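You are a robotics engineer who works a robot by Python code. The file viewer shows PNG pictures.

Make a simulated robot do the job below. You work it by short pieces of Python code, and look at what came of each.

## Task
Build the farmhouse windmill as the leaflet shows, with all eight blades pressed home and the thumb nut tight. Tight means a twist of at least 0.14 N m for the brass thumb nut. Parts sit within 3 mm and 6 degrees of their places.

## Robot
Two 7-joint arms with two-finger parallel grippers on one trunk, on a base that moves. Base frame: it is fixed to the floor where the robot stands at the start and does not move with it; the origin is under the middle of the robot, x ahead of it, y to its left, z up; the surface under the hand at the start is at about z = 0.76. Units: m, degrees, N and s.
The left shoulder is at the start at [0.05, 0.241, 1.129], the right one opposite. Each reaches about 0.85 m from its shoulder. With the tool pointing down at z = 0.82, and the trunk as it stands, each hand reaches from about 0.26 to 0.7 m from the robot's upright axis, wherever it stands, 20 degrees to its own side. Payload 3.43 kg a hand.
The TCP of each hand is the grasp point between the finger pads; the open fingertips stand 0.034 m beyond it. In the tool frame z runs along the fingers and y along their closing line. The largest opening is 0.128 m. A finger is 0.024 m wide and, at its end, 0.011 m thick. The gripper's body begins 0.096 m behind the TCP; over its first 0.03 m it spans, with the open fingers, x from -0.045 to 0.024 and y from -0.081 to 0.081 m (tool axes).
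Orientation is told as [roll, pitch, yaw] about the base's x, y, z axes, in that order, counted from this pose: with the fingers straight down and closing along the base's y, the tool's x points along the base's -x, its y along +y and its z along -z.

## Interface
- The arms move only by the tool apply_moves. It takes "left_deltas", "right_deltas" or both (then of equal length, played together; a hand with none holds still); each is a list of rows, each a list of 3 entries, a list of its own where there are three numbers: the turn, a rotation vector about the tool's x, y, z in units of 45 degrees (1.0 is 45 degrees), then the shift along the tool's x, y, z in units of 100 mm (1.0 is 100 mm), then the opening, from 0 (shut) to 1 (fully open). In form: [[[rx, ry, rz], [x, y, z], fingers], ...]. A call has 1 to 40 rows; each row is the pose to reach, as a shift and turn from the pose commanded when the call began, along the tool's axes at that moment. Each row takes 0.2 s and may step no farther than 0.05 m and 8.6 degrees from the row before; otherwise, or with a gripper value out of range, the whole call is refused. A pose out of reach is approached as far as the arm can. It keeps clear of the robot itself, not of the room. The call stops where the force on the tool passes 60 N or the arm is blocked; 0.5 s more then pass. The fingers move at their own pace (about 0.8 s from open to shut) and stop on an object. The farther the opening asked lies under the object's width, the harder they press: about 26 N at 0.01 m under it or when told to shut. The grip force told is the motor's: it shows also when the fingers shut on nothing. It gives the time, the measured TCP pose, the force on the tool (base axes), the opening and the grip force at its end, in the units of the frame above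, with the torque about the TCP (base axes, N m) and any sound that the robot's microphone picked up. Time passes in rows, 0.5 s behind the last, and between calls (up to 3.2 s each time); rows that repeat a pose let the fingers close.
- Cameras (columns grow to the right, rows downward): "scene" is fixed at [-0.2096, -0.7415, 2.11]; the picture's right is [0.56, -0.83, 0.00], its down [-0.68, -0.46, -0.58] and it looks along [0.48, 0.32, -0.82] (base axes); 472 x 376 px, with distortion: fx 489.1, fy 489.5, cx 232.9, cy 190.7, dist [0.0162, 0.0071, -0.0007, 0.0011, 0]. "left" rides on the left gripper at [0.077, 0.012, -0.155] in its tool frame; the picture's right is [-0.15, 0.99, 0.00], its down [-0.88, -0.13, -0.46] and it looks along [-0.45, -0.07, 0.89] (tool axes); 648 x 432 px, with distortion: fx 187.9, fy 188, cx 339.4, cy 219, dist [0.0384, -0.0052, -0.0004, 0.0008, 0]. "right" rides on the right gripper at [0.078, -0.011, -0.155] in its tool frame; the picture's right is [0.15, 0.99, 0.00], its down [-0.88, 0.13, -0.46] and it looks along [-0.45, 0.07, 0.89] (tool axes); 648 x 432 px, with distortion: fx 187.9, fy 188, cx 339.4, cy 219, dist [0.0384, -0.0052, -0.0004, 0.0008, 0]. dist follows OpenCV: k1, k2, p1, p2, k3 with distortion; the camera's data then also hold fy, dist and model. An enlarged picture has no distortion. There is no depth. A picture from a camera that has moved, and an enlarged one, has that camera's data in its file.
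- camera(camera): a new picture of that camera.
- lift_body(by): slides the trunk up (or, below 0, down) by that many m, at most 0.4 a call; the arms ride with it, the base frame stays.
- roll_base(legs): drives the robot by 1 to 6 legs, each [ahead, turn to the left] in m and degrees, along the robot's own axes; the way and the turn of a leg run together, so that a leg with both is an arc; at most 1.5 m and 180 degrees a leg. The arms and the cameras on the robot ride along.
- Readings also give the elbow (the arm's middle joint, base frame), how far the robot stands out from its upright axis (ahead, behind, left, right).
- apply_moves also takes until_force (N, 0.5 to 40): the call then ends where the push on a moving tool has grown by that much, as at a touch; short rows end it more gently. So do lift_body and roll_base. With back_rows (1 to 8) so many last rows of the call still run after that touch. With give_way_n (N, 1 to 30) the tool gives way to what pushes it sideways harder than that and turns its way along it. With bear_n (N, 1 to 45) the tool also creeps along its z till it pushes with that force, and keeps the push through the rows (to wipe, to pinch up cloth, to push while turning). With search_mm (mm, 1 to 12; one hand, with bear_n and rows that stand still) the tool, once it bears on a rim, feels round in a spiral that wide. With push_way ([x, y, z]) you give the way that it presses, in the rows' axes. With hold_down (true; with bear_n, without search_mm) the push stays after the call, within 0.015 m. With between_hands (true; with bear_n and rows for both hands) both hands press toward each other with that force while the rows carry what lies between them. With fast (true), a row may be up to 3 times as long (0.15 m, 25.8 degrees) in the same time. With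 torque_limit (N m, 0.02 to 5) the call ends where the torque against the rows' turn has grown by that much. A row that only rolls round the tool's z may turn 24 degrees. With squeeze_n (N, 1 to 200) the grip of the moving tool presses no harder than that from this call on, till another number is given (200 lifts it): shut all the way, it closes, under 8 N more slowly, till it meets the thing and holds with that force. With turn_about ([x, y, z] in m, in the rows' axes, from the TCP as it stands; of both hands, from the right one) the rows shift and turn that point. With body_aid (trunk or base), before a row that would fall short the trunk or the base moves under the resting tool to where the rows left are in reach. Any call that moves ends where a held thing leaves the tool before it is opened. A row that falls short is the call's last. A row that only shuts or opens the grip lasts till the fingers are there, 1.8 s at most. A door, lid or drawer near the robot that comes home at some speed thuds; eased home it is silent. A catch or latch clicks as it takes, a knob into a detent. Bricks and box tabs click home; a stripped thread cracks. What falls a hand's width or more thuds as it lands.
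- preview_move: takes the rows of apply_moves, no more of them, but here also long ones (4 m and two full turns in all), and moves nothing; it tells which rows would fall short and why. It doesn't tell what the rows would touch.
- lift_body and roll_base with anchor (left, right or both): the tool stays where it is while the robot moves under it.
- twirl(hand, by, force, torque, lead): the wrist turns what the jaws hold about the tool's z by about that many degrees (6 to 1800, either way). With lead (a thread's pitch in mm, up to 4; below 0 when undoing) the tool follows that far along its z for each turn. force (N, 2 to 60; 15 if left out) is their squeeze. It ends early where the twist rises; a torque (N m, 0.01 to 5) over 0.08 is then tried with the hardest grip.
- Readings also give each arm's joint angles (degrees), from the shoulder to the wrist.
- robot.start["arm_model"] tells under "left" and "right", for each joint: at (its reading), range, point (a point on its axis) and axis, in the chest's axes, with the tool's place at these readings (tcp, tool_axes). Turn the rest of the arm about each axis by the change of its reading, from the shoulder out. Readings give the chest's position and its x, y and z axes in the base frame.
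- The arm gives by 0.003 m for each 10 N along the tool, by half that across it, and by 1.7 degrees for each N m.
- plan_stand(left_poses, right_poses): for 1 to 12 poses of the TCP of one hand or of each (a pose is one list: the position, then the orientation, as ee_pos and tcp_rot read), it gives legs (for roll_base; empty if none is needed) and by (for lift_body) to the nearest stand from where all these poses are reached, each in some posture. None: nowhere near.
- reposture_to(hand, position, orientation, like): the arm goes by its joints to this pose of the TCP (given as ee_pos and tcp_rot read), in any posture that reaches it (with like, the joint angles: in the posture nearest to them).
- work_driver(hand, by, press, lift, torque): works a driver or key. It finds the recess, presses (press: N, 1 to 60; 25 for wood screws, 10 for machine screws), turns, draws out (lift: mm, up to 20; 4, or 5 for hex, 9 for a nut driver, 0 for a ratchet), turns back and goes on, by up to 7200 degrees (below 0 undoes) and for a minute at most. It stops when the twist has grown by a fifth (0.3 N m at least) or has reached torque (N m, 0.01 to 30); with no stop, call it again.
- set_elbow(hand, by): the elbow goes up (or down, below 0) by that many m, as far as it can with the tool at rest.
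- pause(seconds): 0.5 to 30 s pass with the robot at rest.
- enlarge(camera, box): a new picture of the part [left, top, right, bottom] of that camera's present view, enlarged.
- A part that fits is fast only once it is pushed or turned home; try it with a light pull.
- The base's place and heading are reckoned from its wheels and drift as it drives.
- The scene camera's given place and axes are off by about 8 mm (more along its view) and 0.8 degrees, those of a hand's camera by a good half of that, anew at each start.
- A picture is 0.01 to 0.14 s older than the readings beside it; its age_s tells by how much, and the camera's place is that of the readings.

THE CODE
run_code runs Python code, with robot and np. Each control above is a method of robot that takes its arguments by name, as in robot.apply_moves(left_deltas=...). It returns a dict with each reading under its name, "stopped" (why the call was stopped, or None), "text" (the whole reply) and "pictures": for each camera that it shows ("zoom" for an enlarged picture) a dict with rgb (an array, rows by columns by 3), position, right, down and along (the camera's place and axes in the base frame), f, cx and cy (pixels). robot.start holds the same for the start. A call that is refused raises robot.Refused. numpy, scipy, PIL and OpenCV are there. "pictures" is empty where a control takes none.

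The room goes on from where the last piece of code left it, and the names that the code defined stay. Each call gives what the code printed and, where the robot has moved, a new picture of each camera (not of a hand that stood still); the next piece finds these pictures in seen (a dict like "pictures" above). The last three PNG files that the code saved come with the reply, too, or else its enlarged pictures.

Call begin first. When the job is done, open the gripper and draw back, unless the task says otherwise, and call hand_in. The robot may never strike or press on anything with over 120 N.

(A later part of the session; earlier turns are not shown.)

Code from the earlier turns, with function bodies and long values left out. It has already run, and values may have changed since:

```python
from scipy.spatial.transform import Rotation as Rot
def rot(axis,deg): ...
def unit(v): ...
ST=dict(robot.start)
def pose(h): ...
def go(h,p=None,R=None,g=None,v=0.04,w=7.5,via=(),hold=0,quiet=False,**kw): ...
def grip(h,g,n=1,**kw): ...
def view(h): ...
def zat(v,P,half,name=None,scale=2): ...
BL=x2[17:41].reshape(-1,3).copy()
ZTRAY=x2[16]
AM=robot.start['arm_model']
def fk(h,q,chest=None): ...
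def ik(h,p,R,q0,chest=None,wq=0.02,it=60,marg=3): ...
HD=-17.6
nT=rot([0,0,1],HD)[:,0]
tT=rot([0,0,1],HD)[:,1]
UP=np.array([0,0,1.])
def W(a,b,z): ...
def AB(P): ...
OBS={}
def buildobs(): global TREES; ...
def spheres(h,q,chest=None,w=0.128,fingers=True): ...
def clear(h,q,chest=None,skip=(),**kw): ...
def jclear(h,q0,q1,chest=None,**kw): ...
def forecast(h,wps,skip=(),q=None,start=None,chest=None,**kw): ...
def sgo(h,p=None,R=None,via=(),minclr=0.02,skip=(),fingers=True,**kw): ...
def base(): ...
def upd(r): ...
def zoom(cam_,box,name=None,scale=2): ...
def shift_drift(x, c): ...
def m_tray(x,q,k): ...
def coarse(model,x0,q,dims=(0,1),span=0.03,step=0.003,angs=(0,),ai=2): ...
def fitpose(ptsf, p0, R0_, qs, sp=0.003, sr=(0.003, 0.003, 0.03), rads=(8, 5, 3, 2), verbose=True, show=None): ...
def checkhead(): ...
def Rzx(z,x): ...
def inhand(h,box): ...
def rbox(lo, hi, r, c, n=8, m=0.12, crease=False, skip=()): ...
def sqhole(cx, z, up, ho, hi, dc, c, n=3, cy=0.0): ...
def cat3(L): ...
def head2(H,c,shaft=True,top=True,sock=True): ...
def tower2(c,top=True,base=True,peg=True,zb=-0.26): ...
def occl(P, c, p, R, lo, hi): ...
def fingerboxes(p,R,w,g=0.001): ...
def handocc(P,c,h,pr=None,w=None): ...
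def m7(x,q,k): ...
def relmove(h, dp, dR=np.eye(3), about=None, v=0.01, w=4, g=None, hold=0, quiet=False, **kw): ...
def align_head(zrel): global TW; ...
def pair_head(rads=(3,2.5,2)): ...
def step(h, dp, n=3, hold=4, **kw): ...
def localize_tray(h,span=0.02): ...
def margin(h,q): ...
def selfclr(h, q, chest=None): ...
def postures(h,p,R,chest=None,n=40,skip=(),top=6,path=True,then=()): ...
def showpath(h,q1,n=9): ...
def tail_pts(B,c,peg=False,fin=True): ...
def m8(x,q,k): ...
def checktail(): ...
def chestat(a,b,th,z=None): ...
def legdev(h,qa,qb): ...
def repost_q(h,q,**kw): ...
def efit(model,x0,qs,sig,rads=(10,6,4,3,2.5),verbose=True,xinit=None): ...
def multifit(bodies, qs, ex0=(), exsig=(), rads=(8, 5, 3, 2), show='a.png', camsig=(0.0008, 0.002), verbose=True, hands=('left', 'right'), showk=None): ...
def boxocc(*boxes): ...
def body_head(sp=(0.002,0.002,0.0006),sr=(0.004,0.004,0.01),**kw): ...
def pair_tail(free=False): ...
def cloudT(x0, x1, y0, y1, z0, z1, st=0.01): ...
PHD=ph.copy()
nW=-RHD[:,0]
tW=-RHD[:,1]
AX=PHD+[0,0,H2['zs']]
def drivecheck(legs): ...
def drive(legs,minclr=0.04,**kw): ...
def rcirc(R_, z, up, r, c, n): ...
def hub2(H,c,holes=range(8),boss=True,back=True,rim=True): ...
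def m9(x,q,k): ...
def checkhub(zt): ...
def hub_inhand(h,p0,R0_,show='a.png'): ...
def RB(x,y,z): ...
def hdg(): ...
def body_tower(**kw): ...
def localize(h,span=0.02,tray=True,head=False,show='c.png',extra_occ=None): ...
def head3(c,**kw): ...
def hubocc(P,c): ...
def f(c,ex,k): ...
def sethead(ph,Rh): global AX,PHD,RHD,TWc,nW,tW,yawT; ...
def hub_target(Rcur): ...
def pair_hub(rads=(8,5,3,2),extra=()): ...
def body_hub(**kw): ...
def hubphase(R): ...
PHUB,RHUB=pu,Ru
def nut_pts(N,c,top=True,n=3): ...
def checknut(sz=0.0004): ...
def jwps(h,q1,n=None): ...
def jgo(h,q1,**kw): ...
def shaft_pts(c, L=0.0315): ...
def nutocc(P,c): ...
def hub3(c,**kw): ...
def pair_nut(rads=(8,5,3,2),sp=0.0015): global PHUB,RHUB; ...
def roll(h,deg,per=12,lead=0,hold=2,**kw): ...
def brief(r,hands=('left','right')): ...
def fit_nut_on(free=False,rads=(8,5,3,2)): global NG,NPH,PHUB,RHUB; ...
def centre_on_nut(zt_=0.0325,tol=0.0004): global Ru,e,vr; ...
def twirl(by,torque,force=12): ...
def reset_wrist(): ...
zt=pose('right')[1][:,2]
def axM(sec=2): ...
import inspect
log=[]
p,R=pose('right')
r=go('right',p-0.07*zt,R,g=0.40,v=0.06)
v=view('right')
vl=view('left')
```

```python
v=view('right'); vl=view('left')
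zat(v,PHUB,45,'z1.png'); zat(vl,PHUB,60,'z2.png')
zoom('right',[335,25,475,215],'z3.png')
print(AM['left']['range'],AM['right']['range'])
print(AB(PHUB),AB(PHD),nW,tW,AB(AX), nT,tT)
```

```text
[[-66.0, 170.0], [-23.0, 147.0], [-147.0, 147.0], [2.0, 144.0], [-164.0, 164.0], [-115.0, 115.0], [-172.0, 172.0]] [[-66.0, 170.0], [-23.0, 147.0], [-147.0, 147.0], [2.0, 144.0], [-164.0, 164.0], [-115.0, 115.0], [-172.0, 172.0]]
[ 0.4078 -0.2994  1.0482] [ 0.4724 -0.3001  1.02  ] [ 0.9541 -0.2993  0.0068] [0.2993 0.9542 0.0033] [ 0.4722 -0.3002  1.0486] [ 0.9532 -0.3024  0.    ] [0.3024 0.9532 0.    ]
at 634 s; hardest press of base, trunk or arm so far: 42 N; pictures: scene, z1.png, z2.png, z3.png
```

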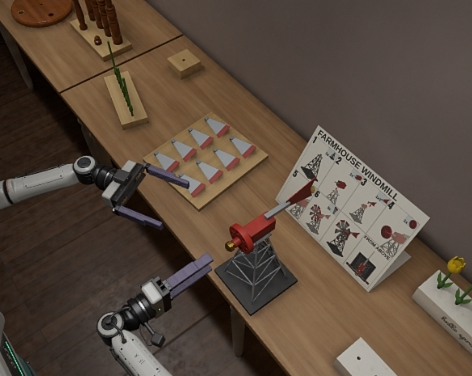

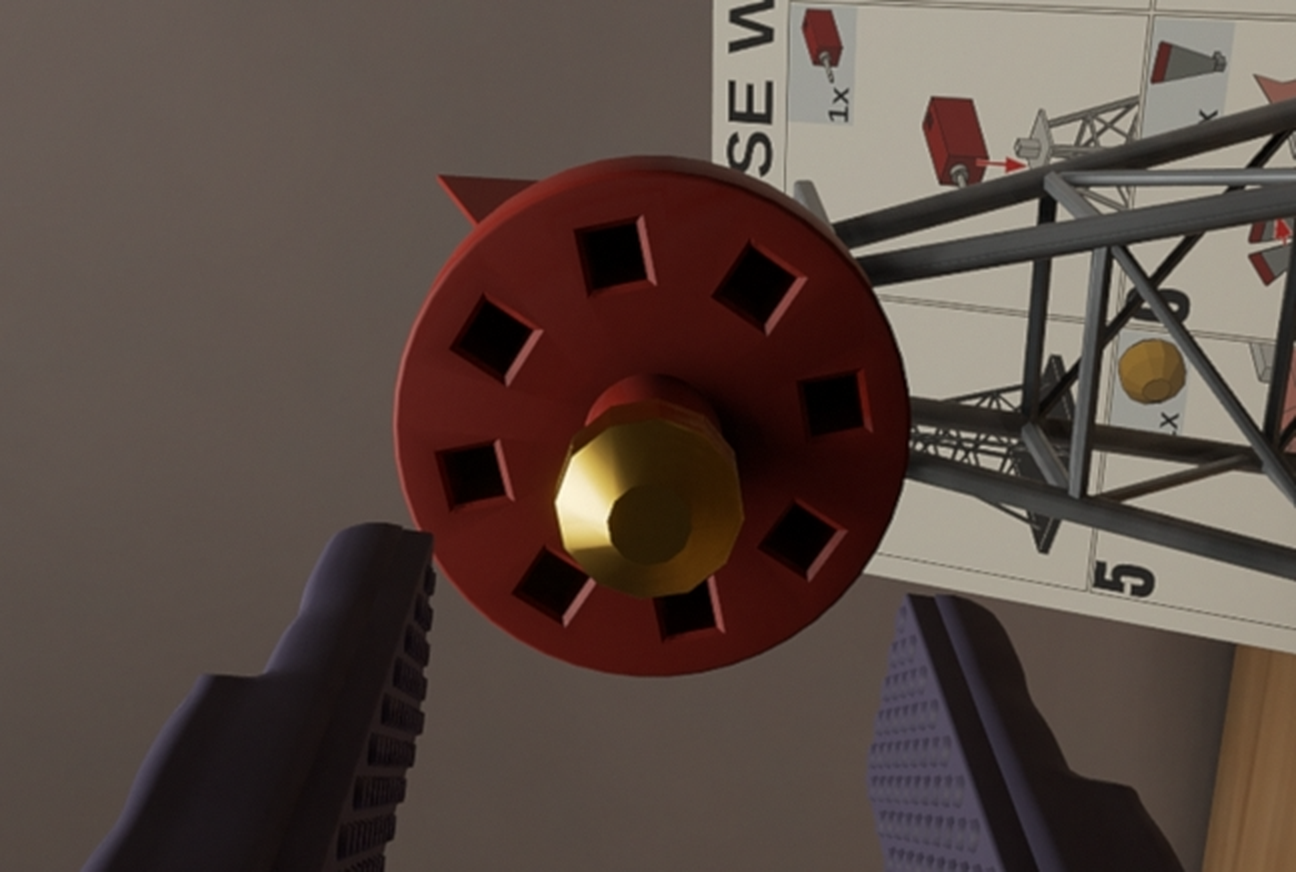

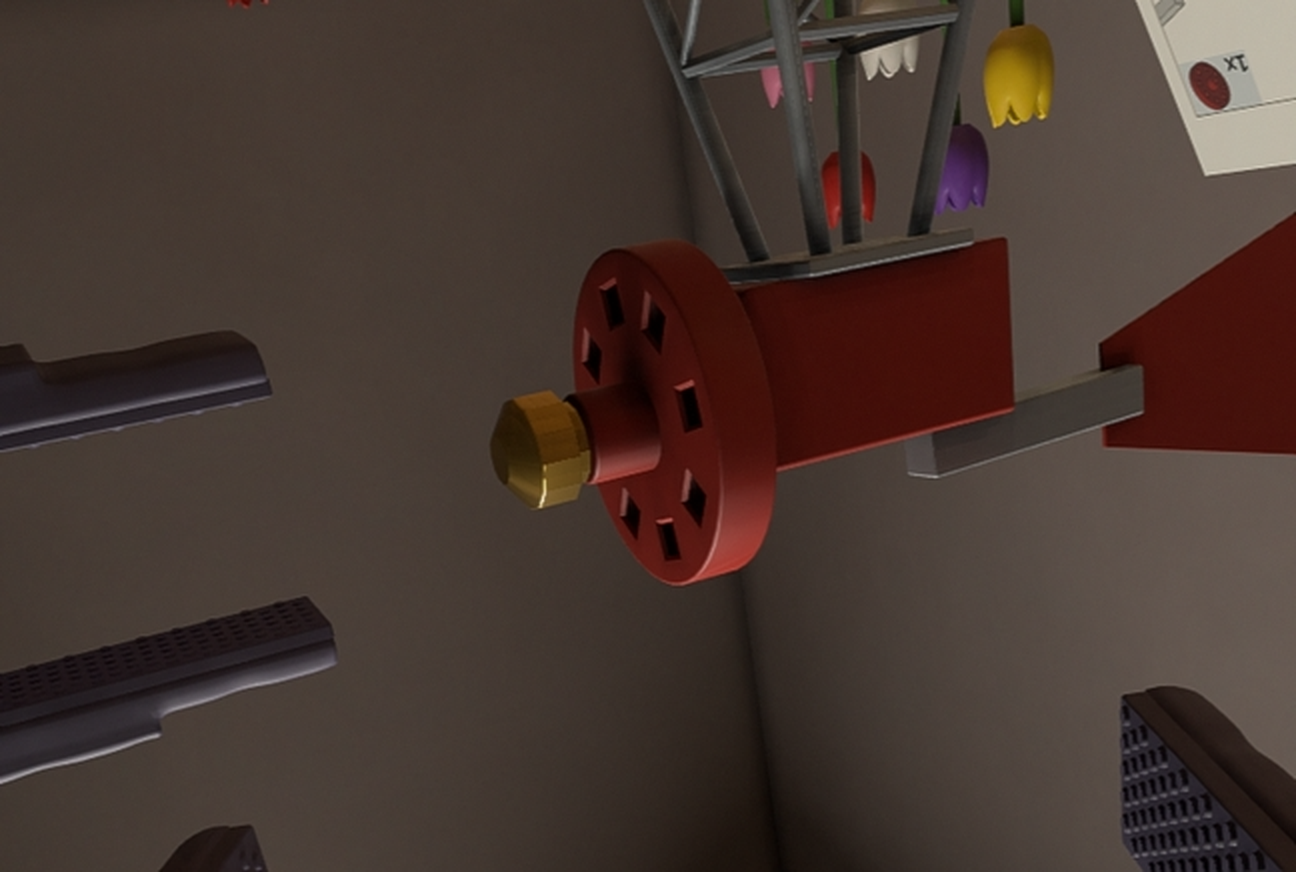

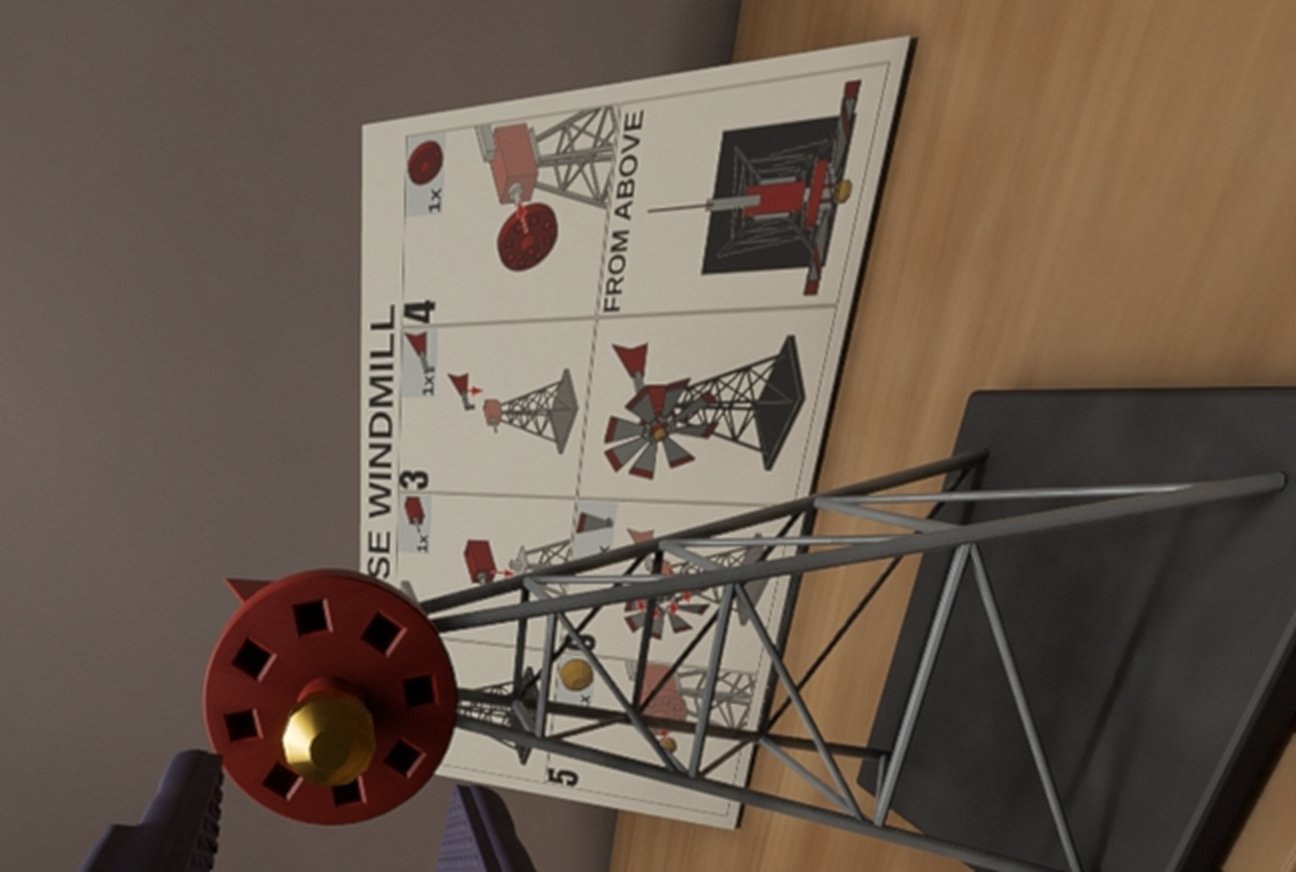

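```python
for h in ('left','right'):
    p,R,pt,ax=fk(h,AM[h]['at'],(np.zeros(3),np.eye(3)))
    print(np.round(pt,3),np.round(p,3), np.linalg.norm(pt[3]-pt[1]),np.linalg.norm(pt[5]-pt[3]),np.linalg.norm(p-pt[5]))
print(np.round(AB(np.c_[np.array(BL)[:,:2],np.zeros(8)]),4), np.degrees(np.array(BL)[:,2])-HD)
print({k:(len(v),np.round(AB(v).min(0),2),np.round(AB(v).max(0),2)) for k,v in OBS.items()})
```

```text
[[ 0.05   0.177  0.   ]
 [ 0.05   0.241  0.   ]
 [ 0.141  0.247  0.017]
 [ 0.355  0.242  0.06 ]
 [ 0.395  0.157  0.086]
 [ 0.439 -0.036  0.135]
 [ 0.439 -0.036  0.08 ]] [ 0.439 -0.036 -0.101] 0.31063280573693436 0.3006496133375195 0.23600002118643973
[[ 0.05  -0.177  0.   ]
 [ 0.05  -0.241  0.   ]
 [ 0.036 -0.328  0.031]
 [ 0.018 -0.528  0.116]
 [ 0.096 -0.485  0.159]
 [ 0.248 -0.364  0.223]
 [ 0.248 -0.364  0.168]] [ 0.248 -0.364 -0.013] 0.3105465343551591 0.300676187949761 0.23600002118643973
[[0.489  0.2726 0.    ]
 [0.5685 0.2807 0.    ]
 [0.6481 0.2889 0.    ]
 [0.7275 0.2971 0.    ]
 [0.5028 0.1384 0.    ]
 [0.5822 0.1465 0.    ]
 [0.6618 0.1547 0.    ]
 [0.7413 0.1629 0.    ]] [-84.2117 -84.2736 -84.3084 -84.258  -84.2407 -84.2419 -84.3047 -84.387 ]
{'tower': (2310, array([ 0.38, -0.39,  0.76]), array([ 0.56, -0.21,  1.04])), 'table': (11616, array([ 0.35, -1.2 ,  0.72]), array([0.98, 1.2 , 0.76])), 'wall': (4698, array([ 0.96, -1.2 ,  0.76]), array([0.96, 1.2 , 1.6 ])), 'leaflet': (3190, array([ 0.7 , -0.56,  0.76]), array([ 0.86, -0.14,  1.04])), 'stems': (372, array([0.5 , 0.46, 0.76]), array([0.6 , 0.72, 0.97])), 'posts': (1056, array([0.58, 0.78, 0.76]), array([0.8, 1.1, 1.1])), 'tulips': (2800, array([ 0.74, -1.1 ,  0.76]), array([ 0.88, -0.62,  1.02])), 'whitebox': (1296, array([ 0.47, -0.95,  0.76]), array([ 0.56, -0.63,  0.83])), 'head': (250, array([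 0.43, -0.32,  1.02]), array([ 0.51, -0.28,  1.06])), 'shaft': (40, array([ 0.37, -0.3 ,  1.04]), array([ 0.43, -0.3 ,  1.05])), 'tail': (206, array([ 0.49, -0.31,  1.02]), array([ 0.66, -0.29,  1.12])), 'rear': (3003, array([-0.82, -1.3 ,  0.68]), array([-0.74,  1.  ,  1.2 ])), 'hub': (80, array([ 0.41, -0.34,  1.01]), array([ 0.42, -0.26,  1.09]))}
at 634 s; hardest press of base, trunk or arm so far: 42 N; pictures: none, as the robot has not moved
```

```python
PHB=np.radians(18.0)
def bladeT(i): return np.r_[BL[i][:2],ZTRAY],rot([0,0,1],np.degrees(BL[i][2]))
def Lgrasp(pB,RB_,sx=-1,X=-0.008,Z=0.036): return pB+RB_@[X,0,Z],RB_@Rzx([0,0,-1],[sx,0,0])
def Rgrasp(pB,RB_,sr=1,X=0.050): return pB+RB_@[X,0,0.012],RB_@Rzx([-1,0,0],sr*np.array([0,np.cos(PHB),np.sin(PHB)]))
def onhub(phi,off=0.0,P=None,Z=None):
    P=PHUB if P is None else P; Z=-nW if Z is None else Z
    u=unit(UP-Z*(UP@Z)); X=rot(Z,-phi)@u
    return P+0.029*X+off*Z,Rzx(Z,X)
def handover(a,b,z,yaw,tilt=0):
    Z=-(nT*np.cos(np.radians(yaw))+tT*np.sin(np.radians(yaw))); X=UP
    R=Rzx(Z,X); R=R@rot([0,1,0],tilt)
    return W(a,b,z),R
def bestq(h,p,R,ch,seeds,skip=()):
    best=None
    for s in seeds:
        q,e=ik(h,p,R,s,ch,it=30)
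        if e>1e-3: continue
        m=margin(h,q); sc=selfclr(h,q,ch); c=clear(h,q,ch,skip=skip,w=0.03,fingers=False)[0]
        val=min(m,25,500*sc,500*c,(q[3]-10))
        if best is None or val>best[0]: best=(val,q,m,sc,c)
    return best or (-9,None,0,0,0)
SL=[[40,40,-30,70,0,60,0],[60,60,-60,70,60,80,0],[20,20,0,80,0,40,0],[70,40,-80,90,90,90,0],[50,50,-50,80,150,-40,-90],[50,50,-50,80,-30,40,90]]
import time; t0=time.time()
print(ST['left_joint angles'],AM['left']['at'],AM['right']['at'])
ch=chestat(0.11,0.03,-25,1.15)
for sx in (1,-1):
    for i in (0,3,4,7):
        print('pick',sx,i); postures('left',*Lgrasp(*bladeT(i),sx),chest=ch,n=14,top=2,path=False,skip=('table',))
for sr in (1,-1):
    for phi in (-45,0,45):
        print('ins',sr,phi); postures('right',*Rgrasp(*onhub(phi),sr),chest=ch,n=14,top=2,path=False,skip=('hub','shaft','head','tower'))
print(time.time()-t0)
```

```text
[45.9, 56.1, -47.3, 82.5, 156.3, -45.4, -89.1] [100.37, 3.84, -78.37, 78.89, 98.05, -103.93, 77.14] [24.44, 111.63, 13.85, 123.93, 130.41, -108.3, 38.58]
pick 1 0
[  67  101  -94  138 -108   69  -20] marg 6 (0.115, 'stems', 14) self 0.16 elbow [0.35 0.52 1.17] path None
[   5  109  -41  138 -105   52  -14] marg 6 (0.128, 'stems', 20) self 0.16 elbow [0.39 0.49 1.24] path None
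pick 1 3
[ 83  74 -99  82 -90  74 -51] marg 41 (0.096, 'stems', 18) self 0.22 elbow [0.48 0.45 1.13] path None
[ 65  74 -77  82 -95  79 -51] marg 36 (0.074, 'stems', 18) self 0.22 elbow [0.47 0.45 1.11] path None
pick 1 4
[  69   71  -91  134 -109   80    5] marg 10 (0.071, 'stems', 18) self 0.11 elbow [0.48 0.44 1.11] path None
[  22   61  -37  134 -117  100   -3] marg 10 (0.009, 'stems', 18) self 0.11 elbow [0.44 0.44 1.01] path None
pick 1 7
[  87   56 -104   79  -89   74  -37] marg 41 (0.119, 'stems', 18) self 0.20 elbow [0.53 0.37 1.13] path None
[ 73  56 -82  79 -98  82 -37] marg 33 (0.084, 'stems', 18) self 0.19 elbow [0.53 0.38 1.1 ] path None
pick -1 0
[  34  103  -66  138 -106   62  163] marg 6 (0.075, 'stems', 26) self 0.15 elbow [0.37 0.51 1.2 ] path None
[ 68 101 -96 138  72 -69 -20] marg 6 (0.075, 'stems', 26) self 0.15 elbow [0.35 0.52 1.16] path None
pick -1 3
[ 59  73 -68  82  82 -81 -51] marg 34 (0.065, 'stems', 18) self 0.22 elbow [0.47 0.45 1.1 ] path None
[ 91  -4 110  82  86  70  44] marg 19 (0.145, 'wall', 24) self 0.11 elbow [0.54 0.09 1.15] path None
pick -1 4
[ 39  68 -57 134  67 -91   1] marg 10 (0.026, 'stems', 18) self 0.11 elbow [0.46 0.44 1.05] path None
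[ -63  120   34  134 -102   58 -168] marg 3 (0.18, 'stems', 18) self 0.11 elbow [0.51 0.4  1.21] path None
pick -1 7
[  85   56 -102   79   91  -74  -37] marg 41 (0.116, 'stems', 18) self 0.20 elbow [0.53 0.37 1.13] path None
[  63   55  -66   79 -105   88  142] marg 27 (0.063, 'stems', 18) self 0.19 elbow [0.52 0.37 1.07] path None
ins 1 -45
[ 149    1 -120  110  -60   95  -52] marg 20 (0.046, 'tail', 45) self 0.01 elbow [ 0.21 -0.27  1.41] path None
[ 132    8 -105  110  109 -112  136] marg 3 (0.046, 'tail', 45) self 0.07 elbow [ 0.25 -0.33  1.35] path None
ins 1 0
[-50 139  79 103 122 -99 108] marg 8 (0.031, 'tail', 45) self 0.15 elbow [ 0.15 -0.46  1.3 ] path None
ins 1 45
[ -48  127   50   84  -21   90 -111] marg 18 (0.03, 'tail', 45) self 0.18 elbow [ 0.1  -0.49  1.27] path None
[ 92  57 -71  84 -44 103 -92] marg 12 (0.03, 'tail', 45) self 0.20 elbow [ 0.11 -0.51  1.16] path None
ins -1 -45
[ 132    8 -105  109  -71  112  136] marg 3 (0.046, 'tail', 44) self 0.07 elbow [ 0.25 -0.33  1.35] path None
ins -1 0
[-39 142  65 103 -51  91 103] marg 5 (0.031, 'tail', 44) self 0.14 elbow [ 0.13 -0.44  1.34] path None
[-39 142  65 103 129 -91 -77] marg 5 (0.031, 'tail', 44) self 0.14 elbow [ 0.13 -0.44  1.34] path None
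ins -1 45
[106  58 -91  84 -37  98  82] marg 17 (0.03, 'tail', 44) self 0.20 elbow [ 0.1  -0.51  1.2 ] path None
[ 91  57 -69  84 -45 103  89] marg 12 (0.03, 'tail', 44) self 0.20 elbow [ 0.12 -0.51  1.16] path None
10.348650932312012
at 634 s; hardest press of base, trunk or arm so far: 42 N; pictures: none, as the robot has not moved
```

```python
t0=time.time()
SR=[[130,40,-100,100,-58,99,-72],[120,30,-100,90,-60,100,-60],[110,50,-90,84,-40,100,-80]]
SLp=[[67,80,-94,110,-100,70,-20],[85,56,-102,79,-89,74,-37]]
for a,b,th in [(0.11,0.03,-25),(0.11,0.0,-15),(0.11,0.06,-15),(0.11,0.1,-15),(0.11,0.1,-25),(0.08,0.05,-25),(0.08,0.1,-25),(0.05,0.1,-30),(0.11,0.1,-35),(0.11,0.0,-35),(0.11,0.15,-20)]:
    ch=chestat(a,b,th,1.225); o=[]
    for i in (0,3,4,7):
        r=bestq('left',*Lgrasp(*bladeT(i),1),ch,SLp,skip=('table',)); o.append('%d:%s'%(i,'--' if r[1] is None else '%d/%d'%(r[2],r[1][3])))
    for phi in (-45,0,45):
        r=bestq('right',*Rgrasp(*onhub(phi),1),ch,SR,skip=('hub','shaft','head','tower')); o.append('%d:%s'%(phi,'--' if r[1] is None else '%s m%d s%.2f'%(np.round(r[1]).astype(int),r[2],r[3])))
    print((a,b,th),*o)
print(time.time()-t0)
```

```text
(0.11, 0.03, -25) 0:14/129 3:49/75 4:17/126 7:44/72 -45:[ 128    4 -113  113  -74  102  -37] m12 s0.07 0:[ 124   44 -104  111  -65   90  -69] m24 s0.16 45:[ 104   60 -101   88  -38   89 -106] m25 s0.20
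(0.11, 0.0, -15) 0:20/123 3:45/62 4:23/120 7:42/59 -45:[ 131    7 -115  119  -67  102  -28] m12 s0.07 0:[ 128   54 -105  122  -64   92  -58] m22 s0.14 45:[ 113   78 -108  103  -40   85  -99] m30 s0.19
(0.11, 0.06, -15) 0:19/124 3:44/65 4:27/116 7:41/55 -45:[ 129   19 -117  124  -75  105  -32] m10 s0.10 0:[ 128   62 -106  118  -67   97  -68] m18 s0.16 45:[ 112   78 -108   92  -40   93 -107] m21 s0.23
(0.11, 0.1, -15) 0:20/123 3:43/65 4:31/112 7:41/50 -45:[ 129   27 -119  127  -81  107  -37] m8 s0.12 0:[ 127   67 -107  115  -70   99  -75] m15 s0.18 45:[ 111   77 -108   83  -41   99 -112] m16 s0.23
(0.11, 0.1, -25) 0:13/130 3:47/77 4:23/120 7:43/67 -45:[ 127   16 -116  118  -83  103  -44] m11 s0.10 0:[ 123   51 -106  106  -68   94  -80] m21 s0.18 45:[ 102   59 -100   73  -39   99 -115] m15 s0.20
(0.08, 0.05, -25) 0:18/125 3:47/66 4:24/119 7:43/60 -45:[ 126    5 -115  108  -79  103  -43] m12 s0.07 0:[ 122   41 -105  103  -66   91  -74] m24 s0.16 45:[ 101   55  -98   78  -39   93 -109] m22 s0.19
(0.08, 0.1, -25) 0:18/125 3:45/67 4:28/115 7:42/56 -45:[ 125   14 -117  111  -85  103  -48] m12 s0.09 0:[ 121   46 -106   99  -68   93  -82] m22 s0.17 45:[ 100   53  -98   65  -40  100 -116] m14 s0.19
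(0.05, 0.1, -30) 0:20/123 3:46/62 4:29/114 7:43/51 -45:[ 123    5 -117   99  -86  100  -56] m14 s0.08 0:[ 117   33 -105   86  -67   92  -88] m23 s0.14 45:[  96   36  -93   47  -43  106 -119] m9 s0.16
(0.11, 0.1, -35) 0:7/136 3:52/86 4:15/128 7:46/79 -45:[ 126    6 -114  109  -85  100  -51] m14 s0.07 0:[ 119   36 -104   95  -67   91  -86] m23 s0.15 45:[  97   40  -94   58  -41  104 -118] m11 s0.17
(0.11, 0.0, -35) 0:12/131 3:51/80 4:10/133 7:50/82 -45:[ 129  -10 -110  103  -74  101  -43] m12 s0.04 0:[ 121   27 -101  103  -63   87  -71] m27 s0.13 45:[  98   43  -95   82  -39   88 -104] m26 s0.17
(0.11, 0.15, -20) 0:18/125 3:44/70 4:33/110 7:41/53 -45:[ 127   31 -120  124  -89  106  -47] m9 s0.13 0:[ 125   62 -108  105  -72   98  -87] m16 s0.20 45:[ 104   64 -102   65  -41  106 -121] m9 s0.21
8.489136457443237
at 634 s; hardest press of base, trunk or arm so far: 42 N; pictures: none, as the robot has not moved
```

```python
t0=time.time()
ch=chestat(0.08,0.03,-25,1.225)
qR=bestq('right',*Rgrasp(*onhub(0),1),ch,SR,skip=('hub','shaft','head','tower'))[1]
qL={i:bestq('left',*Lgrasp(*bladeT(i),1),ch,SLp,skip=('table',))[1] for i in range(8)}
for i in qL: print(i,np.round(qL[i]).astype(int))
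out=[]
for a in (0.42,0.48,0.54):
  for b in (-0.1,-0.03):
    for z in (0.98,1.05):
      for yaw in (-90,-60,-30):
        T=handover(a,b,z,yaw)
        l=bestq('left',*Lgrasp(*T,1),ch,[qL[5],[60,50,-70,100,-150,60,-20]]); r=bestq('right',*Rgrasp(*T,1),ch,[qR])
        if l[1] is None or r[1] is None: continue
        out.append((min(l[0],r[0]),(a,b,z,yaw),l,r))
out.sort(key=lambda o:-o[0])
for o in out[:14]: print(round(o[0]),o[1],np.round(o[2][1]).astype(int),np.round(o[2][2:],2),np.round(o[3][1]).astype(int),np.round(o[3][2:],2))
print(time.time()-t0)
```

```text
0 [  61   91 -100  125 -115   59  -18]
1 [  64   84  -96  109 -104   61  -31]
2 [ 66  76 -93  90 -96  64 -43]
3 [ 67  64 -90  65 -91  68 -58]
4 [  63   66  -96  121 -116   70    1]
5 [  67   64  -94  105 -107   69  -14]
6 [  69   58  -93   86 -100   69  -28]
7 [ 70  48 -90  61 -95  71 -45]
20 (0.42, -0.1, 0.98, -90) [  44   66  -96  124 -124  -27  -11] [20.26  0.08  0.1 ] [ 126    1 -118  101  -55   61   39] [23.65  0.06  0.11]
20 (0.48, -0.1, 0.98, -90) [ -9  36 -15 115 -63  39 -85] [29.08  0.13  0.15] [ 120   -3 -117   86  -55   68   32] [19.59  0.07  0.12]
19 (0.48, -0.1, 1.05, -90) [ -5  45 -16 125 -65  31 -70] [18.94  0.13  0.12] [ 127   -3 -114   82  -48   74   28] [20.32  0.06  0.17]
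14 (0.54, -0.1, 0.98, -90) [  1  37 -17 104 -57  43 -86] [39.74  0.14  0.12] [ 113   -9 -115   66  -57   75   23] [13.61  0.07  0.13]
13 (0.54, -0.1, 1.05, -90) [  5  45 -18 114 -58  37 -73] [30.18  0.16  0.09] [ 119  -10 -113   62  -51   82   20] [13.5   0.06  0.16]
13 (0.54, -0.1, 0.98, -60) [ -15   31  -22  124 -151    6   -8] [13.28  0.06  0.15] [ 111   -7 -111   69  -61   77   -4] [15.77  0.08  0.14]
12 (0.42, -0.03, 0.98, -90) [  33   78  -89  125 -142  -35    4] [19.28  0.06  0.12] [ 128  -11 -116   95  -49   60   42] [11.97  0.04  0.17]
11 (0.48, -0.03, 0.98, -60) [ -37   41  -15  133 -151   -6   -9] [10.9   0.04  0.15] [ 117  -12 -111   81  -58   71    9] [11.36  0.07  0.2 ]
10 (0.48, -0.03, 1.05, -90) [  47   84  -86  126   30   32 -153] [17.94  0.12  0.14] [ 128  -13 -112   75  -45   75   31] [9.9  0.04 0.22]
9 (0.42, -0.1, 1.05, -90) [  49   72  -91  135 -115  -19  -13] [9.22 0.08 0.12] [ 135    2 -115   98  -45   68   33] [25.14  0.05  0.16]
9 (0.48, -0.03, 0.98, -90) [  11   74  -55  116   16   34 -148] [23.57  0.12  0.1 ] [ 120  -14 -115   79  -52   68   35] [8.82 0.06 0.18]
8 (0.42, -0.03, 1.05, -90) [  39   87  -87  136 -141  -29   10] [8.12 0.06 0.15] [ 136   -9 -113   91  -40   67   37] [14.2   0.02  0.21]
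7 (0.54, -0.1, 1.05, -60) [ -13   31  -18  135 -157   20    2] [7.47 0.06 0.15] [ 117   -7 -109   65  -56   83   -7] [15.59  0.07  0.17]
5 (0.54, -0.03, 0.98, -60) [ -26   46  -16  127 -143   -6   -6] [17.3   0.09  0.15] [ 110  -18 -110   61  -59   78   -1] [5.12 0.07 0.19]
4.756086111068726
at 634 s; hardest press of base, trunk or arm so far: 42 N; pictures: none, as the robot has not moved
```

```python
t0=time.time()
out=[]
for a in (0.42,0.48,0.54):
  for b in (-0.06,0.02):
    for z in (0.92,1.0):
      for yaw in (-85,-105):
       for tilt in (20,35,50):
        T=handover(a,b,z,yaw,tilt)
        l=bestq('left',*Lgrasp(*T,1),ch,[qL[5]]); r=bestq('right',*Rgrasp(*T,1),ch,[qR])
        if l[1] is None or r[1] is None: continue
        out.append((min(l[0],r[0],l[1][5]-5,300*r[3]),(a,b,z,yaw,tilt),l,r))
out.sort(key=lambda o:-o[0])
for o in out[:20]: print(round(o[0]),o[1],np.round(o[2][1]).astype(int),np.round(o[2][2:],2),np.round(o[3][1]).astype(int),np.round(o[3][2:],2))
print(time.time()-t0)
```

```text
25 (0.54, -0.06, 1.0, -105, 35) [ 59  66 -67 109 -60  50 -56] [34.62  0.21  0.13] [ 112   12 -117   85  -37   45   20] [29.99  0.11  0.07]
25 (0.54, 0.02, 1.0, -105, 50) [ 73  75 -75 115 -66  61 -48] [29.05  0.2   0.17] [ 105   11 -116   89  -27   31   10] [31.23  0.11  0.09]
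24 (0.54, -0.06, 0.92, -105, 35) [ 48  62 -66 104 -62  45 -66] [40.36  0.2   0.1 ] [ 103   11 -120   84  -42   39   18] [26.8   0.11  0.05]
24 (0.48, -0.06, 1.0, -105, 20) [ 38  72 -59 117 -42  37 -79] [26.52  0.16  0.12] [ 124    6 -121   95  -43   48   37] [26.41  0.08  0.1 ]
24 (0.54, -0.06, 1.0, -105, 20) [ 39  65 -53 104 -44  48 -79] [39.78  0.21  0.1 ] [ 116    1 -117   77  -44   57   31] [23.94  0.08  0.11]
24 (0.54, 0.02, 1.0, -105, 35) [ 64  80 -75 111 -46  52 -72] [33.22  0.2   0.17] [ 114    1 -118   83  -35   40   27] [23.72  0.09  0.14]
23 (0.54, -0.06, 0.92, -105, 20) [ 28  57 -48  95 -47  50 -88] [48.61  0.19  0.07] [ 107    0 -120   78  -51   50   33] [22.79  0.09  0.09]
22 (0.48, -0.06, 0.92, -105, 20) [ 22  63 -50 108 -47  40 -88] [35.67  0.16  0.08] [ 115    4 -125   95  -52   40   40] [22.38  0.09  0.07]
22 (0.54, 0.02, 0.92, -105, 35) [ 50  75 -72 105 -47  47 -82] [38.99  0.2   0.13] [ 105   -1 -122   82  -39   33   25] [21.73  0.09  0.1 ]
21 (0.48, -0.06, 1.0, -105, 35) [ 61  71 -73 123 -65  42 -48] [21.32  0.16  0.14] [ 119   17 -123  101  -36   37   23] [24.47  0.11  0.06]
20 (0.48, 0.02, 1.0, -105, 35) [ 69  87 -84 124 -48  44 -69] [19.81  0.14  0.18] [ 123    4 -123   99  -30   29   28] [24.05  0.08  0.13]
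19 (0.42, -0.06, 0.92, -105, 20) [ 17  67 -53 119 -50  30 -87] [24.54  0.1   0.1 ] [ 122    6 -128  110  -56   32   49] [18.93  0.09  0.07]
18 (0.48, 0.02, 0.92, -105, 35) [ 53  82 -82 118 -48  37 -81] [26.    0.14  0.14] [ 115    0 -129   98  -32   21   25] [17.79  0.09  0.1 ]
18 (0.48, -0.06, 0.92, -105, 35) [ 50  68 -74 117 -67  36 -58] [27.45  0.16  0.11] [ 111   14 -127  100  -40   28   21] [19.51  0.12  0.04]
17 (0.54, -0.06, 1.0, -85, 35) [ 68  74 -81 127 -90  29 -15] [17.12  0.17  0.16] [ 102    7 -108   67  -38   67   -1] [29.74  0.11  0.07]
17 (0.54, -0.06, 1.0, -85, 50) [ 75  66 -78 125 -95  52  -2] [18.84  0.18  0.16] [  94   12 -104   64  -30   68  -12] [34.9   0.12  0.03]
16 (0.48, 0.02, 1.0, -105, 20) [  60   87  -87  117  -20   43 -103] [26.63  0.14  0.14] [ 126   -7 -119   90  -38   45   42] [16.4   0.05  0.17]
16 (0.54, -0.06, 0.92, -85, 20) [ 10  63 -39 114 -63  21 -69] [29.84  0.17  0.09] [ 101   -2 -114   68  -51   62    9] [21.22  0.1   0.09]
16 (0.48, 0.02, 0.92, -105, 50) [ 66  79 -85 125 -76  46 -47] [19.2   0.14  0.17] [ 102   13 -125  101  -25   15    3] [22.34  0.12  0.03]
16 (0.54, 0.02, 1.0, -85, 35) [ 72  90 -89 128 -63  29 -46] [15.94  0.16  0.19] [ 103   -3 -107   65  -38   62    5] [20.14  0.09  0.14]
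5.917767286300659
at 634 s; hardest press of base, trunk or arm so far: 42 N; pictures: none, as the robot has not moved
```

```python
G=np.array([[x,r*np.cos(t),r*np.sin(t)] for x in (-0.022,-0.002) for r in np.arange(0.02,0.131,0.012) for t in np.linspace(0,2*np.pi,int(r*550)+1)])
OBS['rotor']=G@np.array([nW,tW,UP])+PHUB
OBS['shaft']=np.array([[x,0.013*np.cos(t),0.013*np.sin(t)] for x in (-0.04,-0.03,-0.02) for t in np.linspace(0,6.28,9)])@np.array([nW,tW,UP])+PHUB
buildobs()
HO=handover(0.53,-0.02,1.03,-105,35)
l=bestq('left',*Lgrasp(*HO,1),ch,[qL[5]]); r=bestq('right',*Rgrasp(*HO,1),ch,[qR]); print(l,r)
qRpre=bestq('right',*Rgrasp(*HO,1,X=0.17),ch,[r[1]]); print(qRpre)
p,R=Lgrasp(*bladeT(5),1); qLpre=bestq('left',p+[0,0,0.17],R,ch,[qL[5]]); print(qLpre)
for h,q1 in (('left',qLpre[1]),('right',qRpre[1])):
    q0=np.array(ST[h+'_joint angles'])
    print(h,jclear(h,q0,q1),min(selfclr(h,q0+(q1-q0)*s) for s in np.linspace(0,1,20)))
    for s in np.linspace(0,1,7):
        p,R,pt,_=fk(h,q0+(q1-q0)*s); print('  ',np.round(AB(p),2),np.round(AB(R[:,2]),2),np.round(AB(pt[3]),2))
```

```text
(25, array([ 64.9538,  75.4043, -70.1914, 114.0644, -52.6783,  51.5745, -59.2308]), np.float64(29.935576345889274), 0.20233574551932232, 0.161) (25, array([ 116.9827,    7.8731, -116.6889,   86.7475,  -34.0437,   43.9658,   24.8469]), np.float64(30.311064346431607), 0.09440085040585194, 0.07)
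(25, array([ 125.1834,   18.6404, -112.682 ,   86.3018,  -29.9496,   58.659 ,   22.2028]), np.float64(34.31801568970131), 0.10452503638571287, 0.079)
(np.float64(23.581719343191182), array([ 83.8526,  69.411 , -83.6854, 114.9713, -91.7215,  91.4183, -13.8356]), np.float64(23.581719343191182), 0.21594988121985081, 0.179)
left (0.053, 'rotor', 44) 0.18177585206567493
   [ 0.31 -0.1   1.08] [ 0.45 -0.89  0.  ] [-0.09  0.18  1.09]
   [ 0.38 -0.06  1.06] [ 0.75 -0.61 -0.24] [-0.08  0.19  1.11]
   [ 0.4  -0.05  1.15] [ 0.88 -0.48  0.06] [-0.08  0.19  1.13]
   [ 0.32 -0.13  1.24] [ 0.6  -0.74  0.32] [-0.08  0.2   1.15]
   [ 0.19 -0.2   1.18] [ 0.11 -0.99  0.02] [-0.08  0.2   1.16]
   [ 0.11 -0.15  1.04] [-0.14 -0.74 -0.66] [-0.09  0.21  1.18]
   [0.12 0.01 0.97] [-0. -0. -1.] [-0.1   0.21  1.2 ]
right (0.046, 'rotor', 45) 0.10451040158841554
   [ 0.28 -0.3   1.05] [ 1.    0.01 -0.  ] [ 0.05 -0.6   1.09]
   [ 0.3  -0.22  1.1 ] [0.92 0.39 0.09] [ 0.07 -0.61  1.14]
   [ 0.29 -0.16  1.13] [0.71 0.7  0.07] [ 0.07 -0.61  1.19]
   [ 0.26 -0.13  1.15] [ 0.45  0.89 -0.08] [ 0.07 -0.62  1.24]
   [ 0.22 -0.13  1.15] [ 0.21  0.92 -0.32] [ 0.06 -0.62  1.29]
   [ 0.19 -0.18  1.14] [ 0.03  0.81 -0.59] [ 0.04 -0.63  1.33]
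   [ 0.16 -0.25  1.16] [-0.1   0.57 -0.82] [ 0.02 -0.63  1.37]
at 634 s; hardest press of base, trunk or arm so far: 42 N; pictures: none, as the robot has not moved
```

```python
SX=-1
def flipL(q): q=np.array(q,float); q[4]+=180; q[5]*=-1; return q
qL={i:bestq('left',*Lgrasp(*bladeT(i),SX),ch,[flipL(qL[i])],skip=('table',))[1] for i in range(8)}
p,R=Lgrasp(*bladeT(5),SX); qLpre=bestq('left',p+[0,0,0.17],R,ch,[qL[5]])[1]; print(qLpre)
p0,R0_=pose('left'); sgo('left',p0-0.06*R0_[:,2]-0.03*nT,R0_)
h='left'; q0=np.array(ST[h+'_joint angles']); q1=qLpre
print(h,jclear(h,q0,q1),min(selfclr(h,q0+(q1-q0)*s) for s in np.linspace(0,1,20)))
for s in np.linspace(0,1,7):
    p,R,pt,_=fk(h,q0+(q1-q0)*s); print('  ',np.round(AB(p),2),np.round(AB(R[:,2]),2),np.round(AB(pt[3]),2))
```

```text
[ 83.8582  69.3896 -83.6808 114.9786  88.2836 -91.4154 -13.8034]
t=635.0 stopped=None
 left abz=[ 0.2572 -0.0535  1.0833] rot=[-80.3 -90.    0. ] Fabz=[ 0.3  0.3 -0.2] M=[ 0.02 -0.01 -0.02] w=0.1273 g=0.0 q=[ 25  63 -25  91 154 -51 -87]
  forecast (0.085, 'rotor', 45) now (0.131, 'rotor', 45)
left (0.104, 'rotor', 45) 0.20187358153677423
   [ 0.26 -0.05  1.08] [ 0.46 -0.89 -0.  ] [-0.15  0.2   1.08]
   [ 0.22 -0.1   1.06] [ 0.25 -0.95 -0.2 ] [-0.13  0.2   1.1 ]
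   [ 0.18 -0.12  1.03] [ 0.09 -0.9  -0.43] [-0.12  0.21  1.11]
   [ 0.15 -0.11  1.  ] [-0.02 -0.76 -0.65] [-0.11  0.21  1.13]
   [ 0.13 -0.08  0.98] [-0.07 -0.54 -0.84] [-0.1   0.21  1.15]
   [ 0.13 -0.04  0.96] [-0.05 -0.28 -0.96] [-0.1   0.21  1.18]
   [0.12 0.01 0.97] [-0.  0. -1.] [-0.1   0.21  1.19]
at 635 s; hardest press of base, trunk or arm so far: 42 N; pictures: scene, left
```

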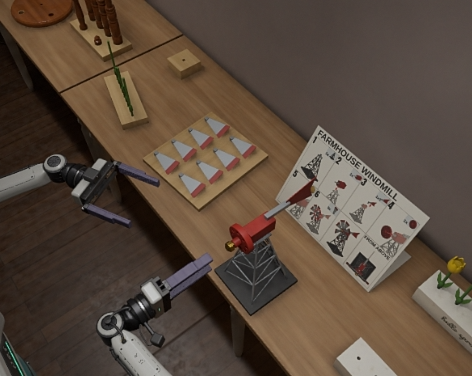

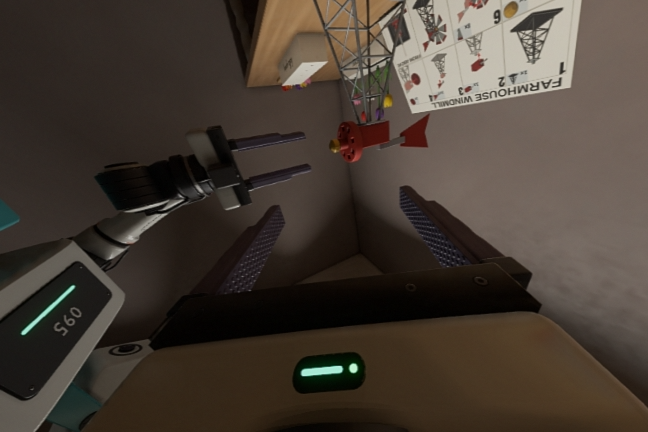

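```python
def armclr(qa=None,qb=None,chest=None,fingers=True,wl=None,wr=None):
    qa=ST['left_joint angles'] if qa is None else qa; qb=ST['right_joint angles'] if qb is None else qb
    A,ra=spheres('left',qa,chest,w=ST['left_gripper_width'] if wl is None else wl,fingers=fingers); B,rb=spheres('right',qb,chest,w=ST['right_gripper_width'] if wr is None else wr,fingers=fingers)
    return float((np.linalg.norm(A[:,None]-B[None],axis=2)-ra[:,None]-rb[None]).min())
def patharm(h,wps,fingers=True):
    q=np.array(ST[h+'_joint angles'],float); pa,Ra=pose(h); m=9; sc=9
    for pb,Rb in wps:
        pb=np.array(pb,float); Rb=Ra if Rb is None else Rb; rv=Rot.from_matrix(Ra.T@Rb).as_rotvec()
        n=max(1,int(np.ceil(max(np.linalg.norm(pb-pa)/0.02,np.degrees(np.linalg.norm(rv))/8))))
        for i in range(1,n+1):
            q,e=ik(h,pa+(pb-pa)*i/n,Ra@Rot.from_rotvec(rv*i/n).as_matrix(),q,it=8,marg=0.5)
            m=min(m,armclr(q,None,fingers=fingers) if h=='left' else armclr(None,q,fingers=fingers)); sc=min(sc,selfclr(h,q))
        pa,Ra=pb,Rb
    return round(m,3),round(sc,3)
print(patharm('left',jwps('left',qLpre)))
assert patharm('left',jwps('left',qLpre))[0]>0.04
jgo('left',qLpre,g=0.3)
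print(patharm('right',jwps('right',qRpre[1])))
```

```text
(0.086, 0.204)
t=639.0 stopped=None
 left abz=[0.1253 0.0134 0.9676] rot=[  0.1  -0.2 -77.2] Fabz=[-0.   0.4  0.1] M=[ 0.    0.02 -0.04] w=0.0388 g=0.1 q=[ 63  67 -59 115  83 -99 -15]
  forecast (0.102, 'rotor', 45) now (0.256, 'rotor', 24)
(0.083, 0.098)
at 639 s; hardest press of base, trunk or arm so far: 42 N; pictures: scene, left
```

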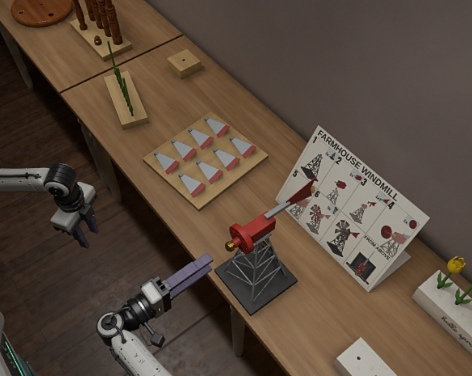

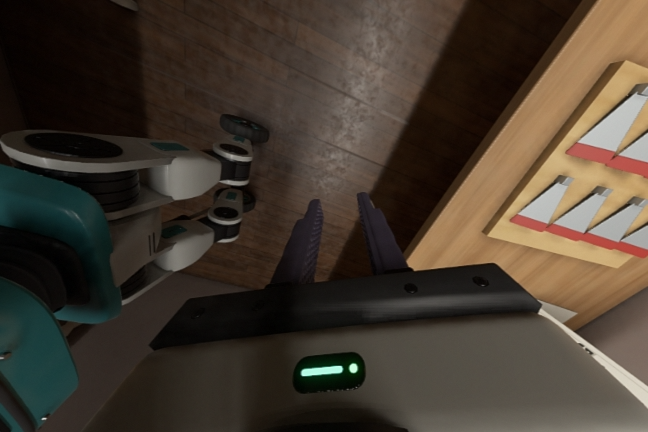

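```python
p0,R0_=pose('right'); sgo('right',p0-0.04*nT+0.02*UP,R0_,g=0.3)
w=jwps('right',qRpre[1]); c=patharm('right',w); print(c, forecast('right',w))
assert c[0]>0.04
jgo('right',qRpre[1]); print(ST['right_elbow'],AB(ST['right_elbow']))
```

```text
t=640.0 stopped=None
 right abz=[ 0.2426 -0.3     1.0687] rot=[-89.8  -8.1  73.1] Fabz=[0.2 0.4 0.4] M=[ 0.   -0.01  0.03] w=0.0387 g=0.1 q=[  69   12  -99  113  -23 -102   12]
  forecast (0.071, 'shaft', 45) now (0.089, 'shaft', 45)
(0.07, 0.096) ((0.079, 'rotor', 45), np.float64(2.1292502550292894e-14), array([ 128.8208,   17.1262, -117.9565,   86.2778,  -23.8625,   57.0171,   18.1093]))
t=645.7 stopped=None
 right abz=[ 0.1651 -0.2563  1.1587] rot=[ -33.3   10.6 -172.8] Fabz=[ 0.2  0.1 -0.3] M=[-0.01  0.05  0.02] w=0.0387 g=0.0 q=[ 129   17 -117   86  -25   57   19]
  forecast (0.081, 'shaft', 45) now (0.167, 'rotor', 24)
[-0.1811 -0.6013  1.3859] [ 0.0092 -0.6279  1.3859]
at 646 s; hardest press of base, trunk or arm so far: 42 N; pictures: scene, right
```

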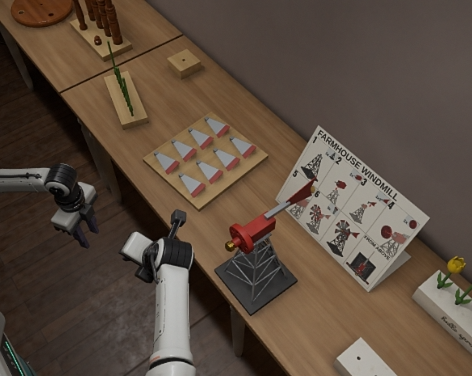

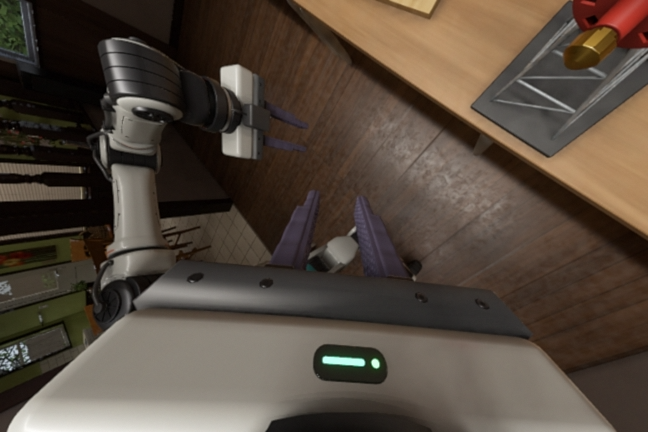

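```python
upd(robot.lift_body(by=0.018)); print(ST['chest position'])
a,b,th=base(); d=np.array([0.075-a,0.03-b]); t1=np.degrees(np.arctan2(d[1],d[0]))-th
legs=[[0,t1/1.018],[np.linalg.norm(d),0],[0,(-25-th-t1)/1.018]]; print(legs)
print(drivecheck(legs))
drive(legs[:2])
```

```text
[-0.3598 -0.2131  1.2232]
[[0, np.float64(43.228621424826116)], [np.float64(0.49112390156005586), 0], [0, np.float64(-67.66765852379886)]]
drive: arms (0.056, 'stems', 43, 'left') body a range -0.597 0.324 end [  0.08    0.025 -24.56 ]
(0.056, np.float64(0.3236760074265754), np.float64(-0.5966000253906274))
drive: arms (0.105, 'rotor', 0, 'right') body a range -0.597 0.321 end [ 0.08   0.025 43.108]
t=651.7 stopped=None
 left abz=[0.1583 0.5189 0.9855] rot=[  0.2  -0.3 -35.1] Fabz=[-0.1  0.3  0.2] M=[ 0.02 -0.01 -0.01] w=0.0388 g=0.0 q=[ 65  67 -60 115  84 -99 -15]
 right abz=[0.3702 0.3485 1.1772] rot=[ -33.4   10.5 -130.7] Fabz=[ 0.3  0.1 -0.6] M=[0.01 0.03 0.01] w=0.0387 g=0.0 q=[ 129   17 -117   86  -25   57   19]
base [ 0.0755 -0.0131 24.5789] [ 0.076   0.0104 42.1789] [0.549, 0.28, 0.59, 0.386]
at 652 s; hardest press of base, trunk or arm so far: 42 N; pictures: scene, right, left
```

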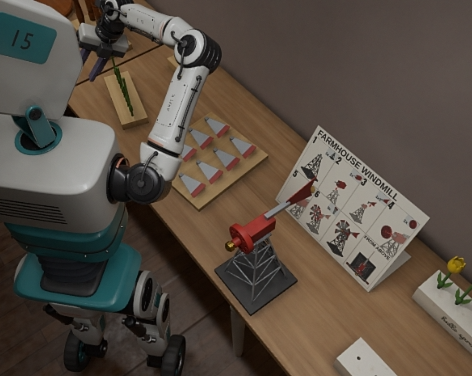

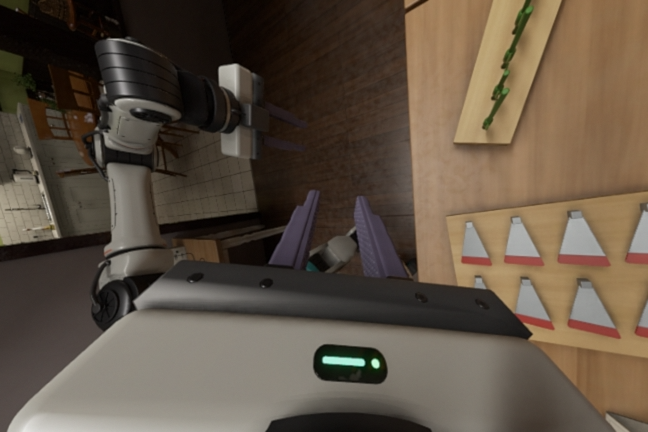

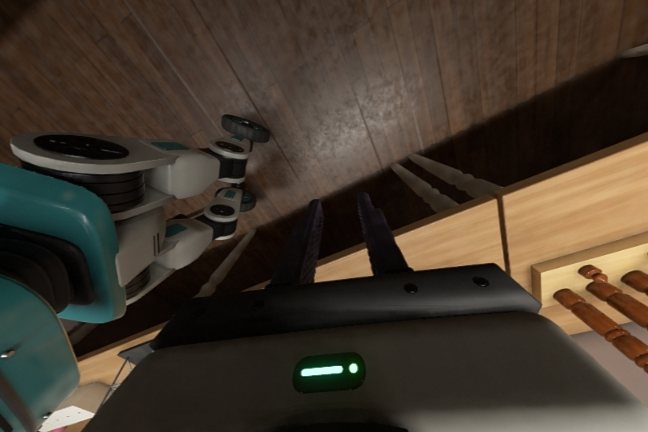

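```python
p0,R0_=pose('left'); sgo('left',p0+0.05*UP,R0_)
drive([[0,-66.5]],minclr=0.05)
print(ST['chest position'])
```

```text
t=652.5 stopped=None
 left abz=[0.1596 0.5193 1.035 ] rot=[  0.3  -0.3 -35. ] Fabz=[-0.6 -0.5  1. ] M=[0.   0.03 0.01] w=0.0388 g=0.1 q=[  70   66  -57  114   89 -106  -14]
  forecast (0.282, 'table', 45) now (0.301, 'table', 45)
drive: arms (0.075, 'rotor', 24, 'right') body a range -0.241 0.32 end [  0.076   0.011 -24.321]
t=656.0 stopped=None
 left abz=[0.5781 0.1442 1.0349] rot=[   0.2   -0.3 -100.7] Fabz=[ 0.1 -0.5 -0.5] M=[-0.01 -0.    0.  ] w=0.0388 g=0.1 q=[  70   66  -57  114   88 -106  -14]
 right abz=[ 0.508  -0.1171  1.1765] rot=[-33.3  10.5 163.7] Fabz=[-0.3  0.   0.5] M=[0.01 0.   0.01] w=0.0387 g=0.0 q=[ 129   17 -117   86  -25   57   19]
base [  0.0776  -0.0134 -41.2211] [  0.0781   0.0107 -23.6211] [0.549, 0.28, 0.588, 0.387]
[ 0.0773 -0.0157  1.2226]
at 656 s; hardest press of base, trunk or arm so far: 42 N; pictures: scene, right, left
```

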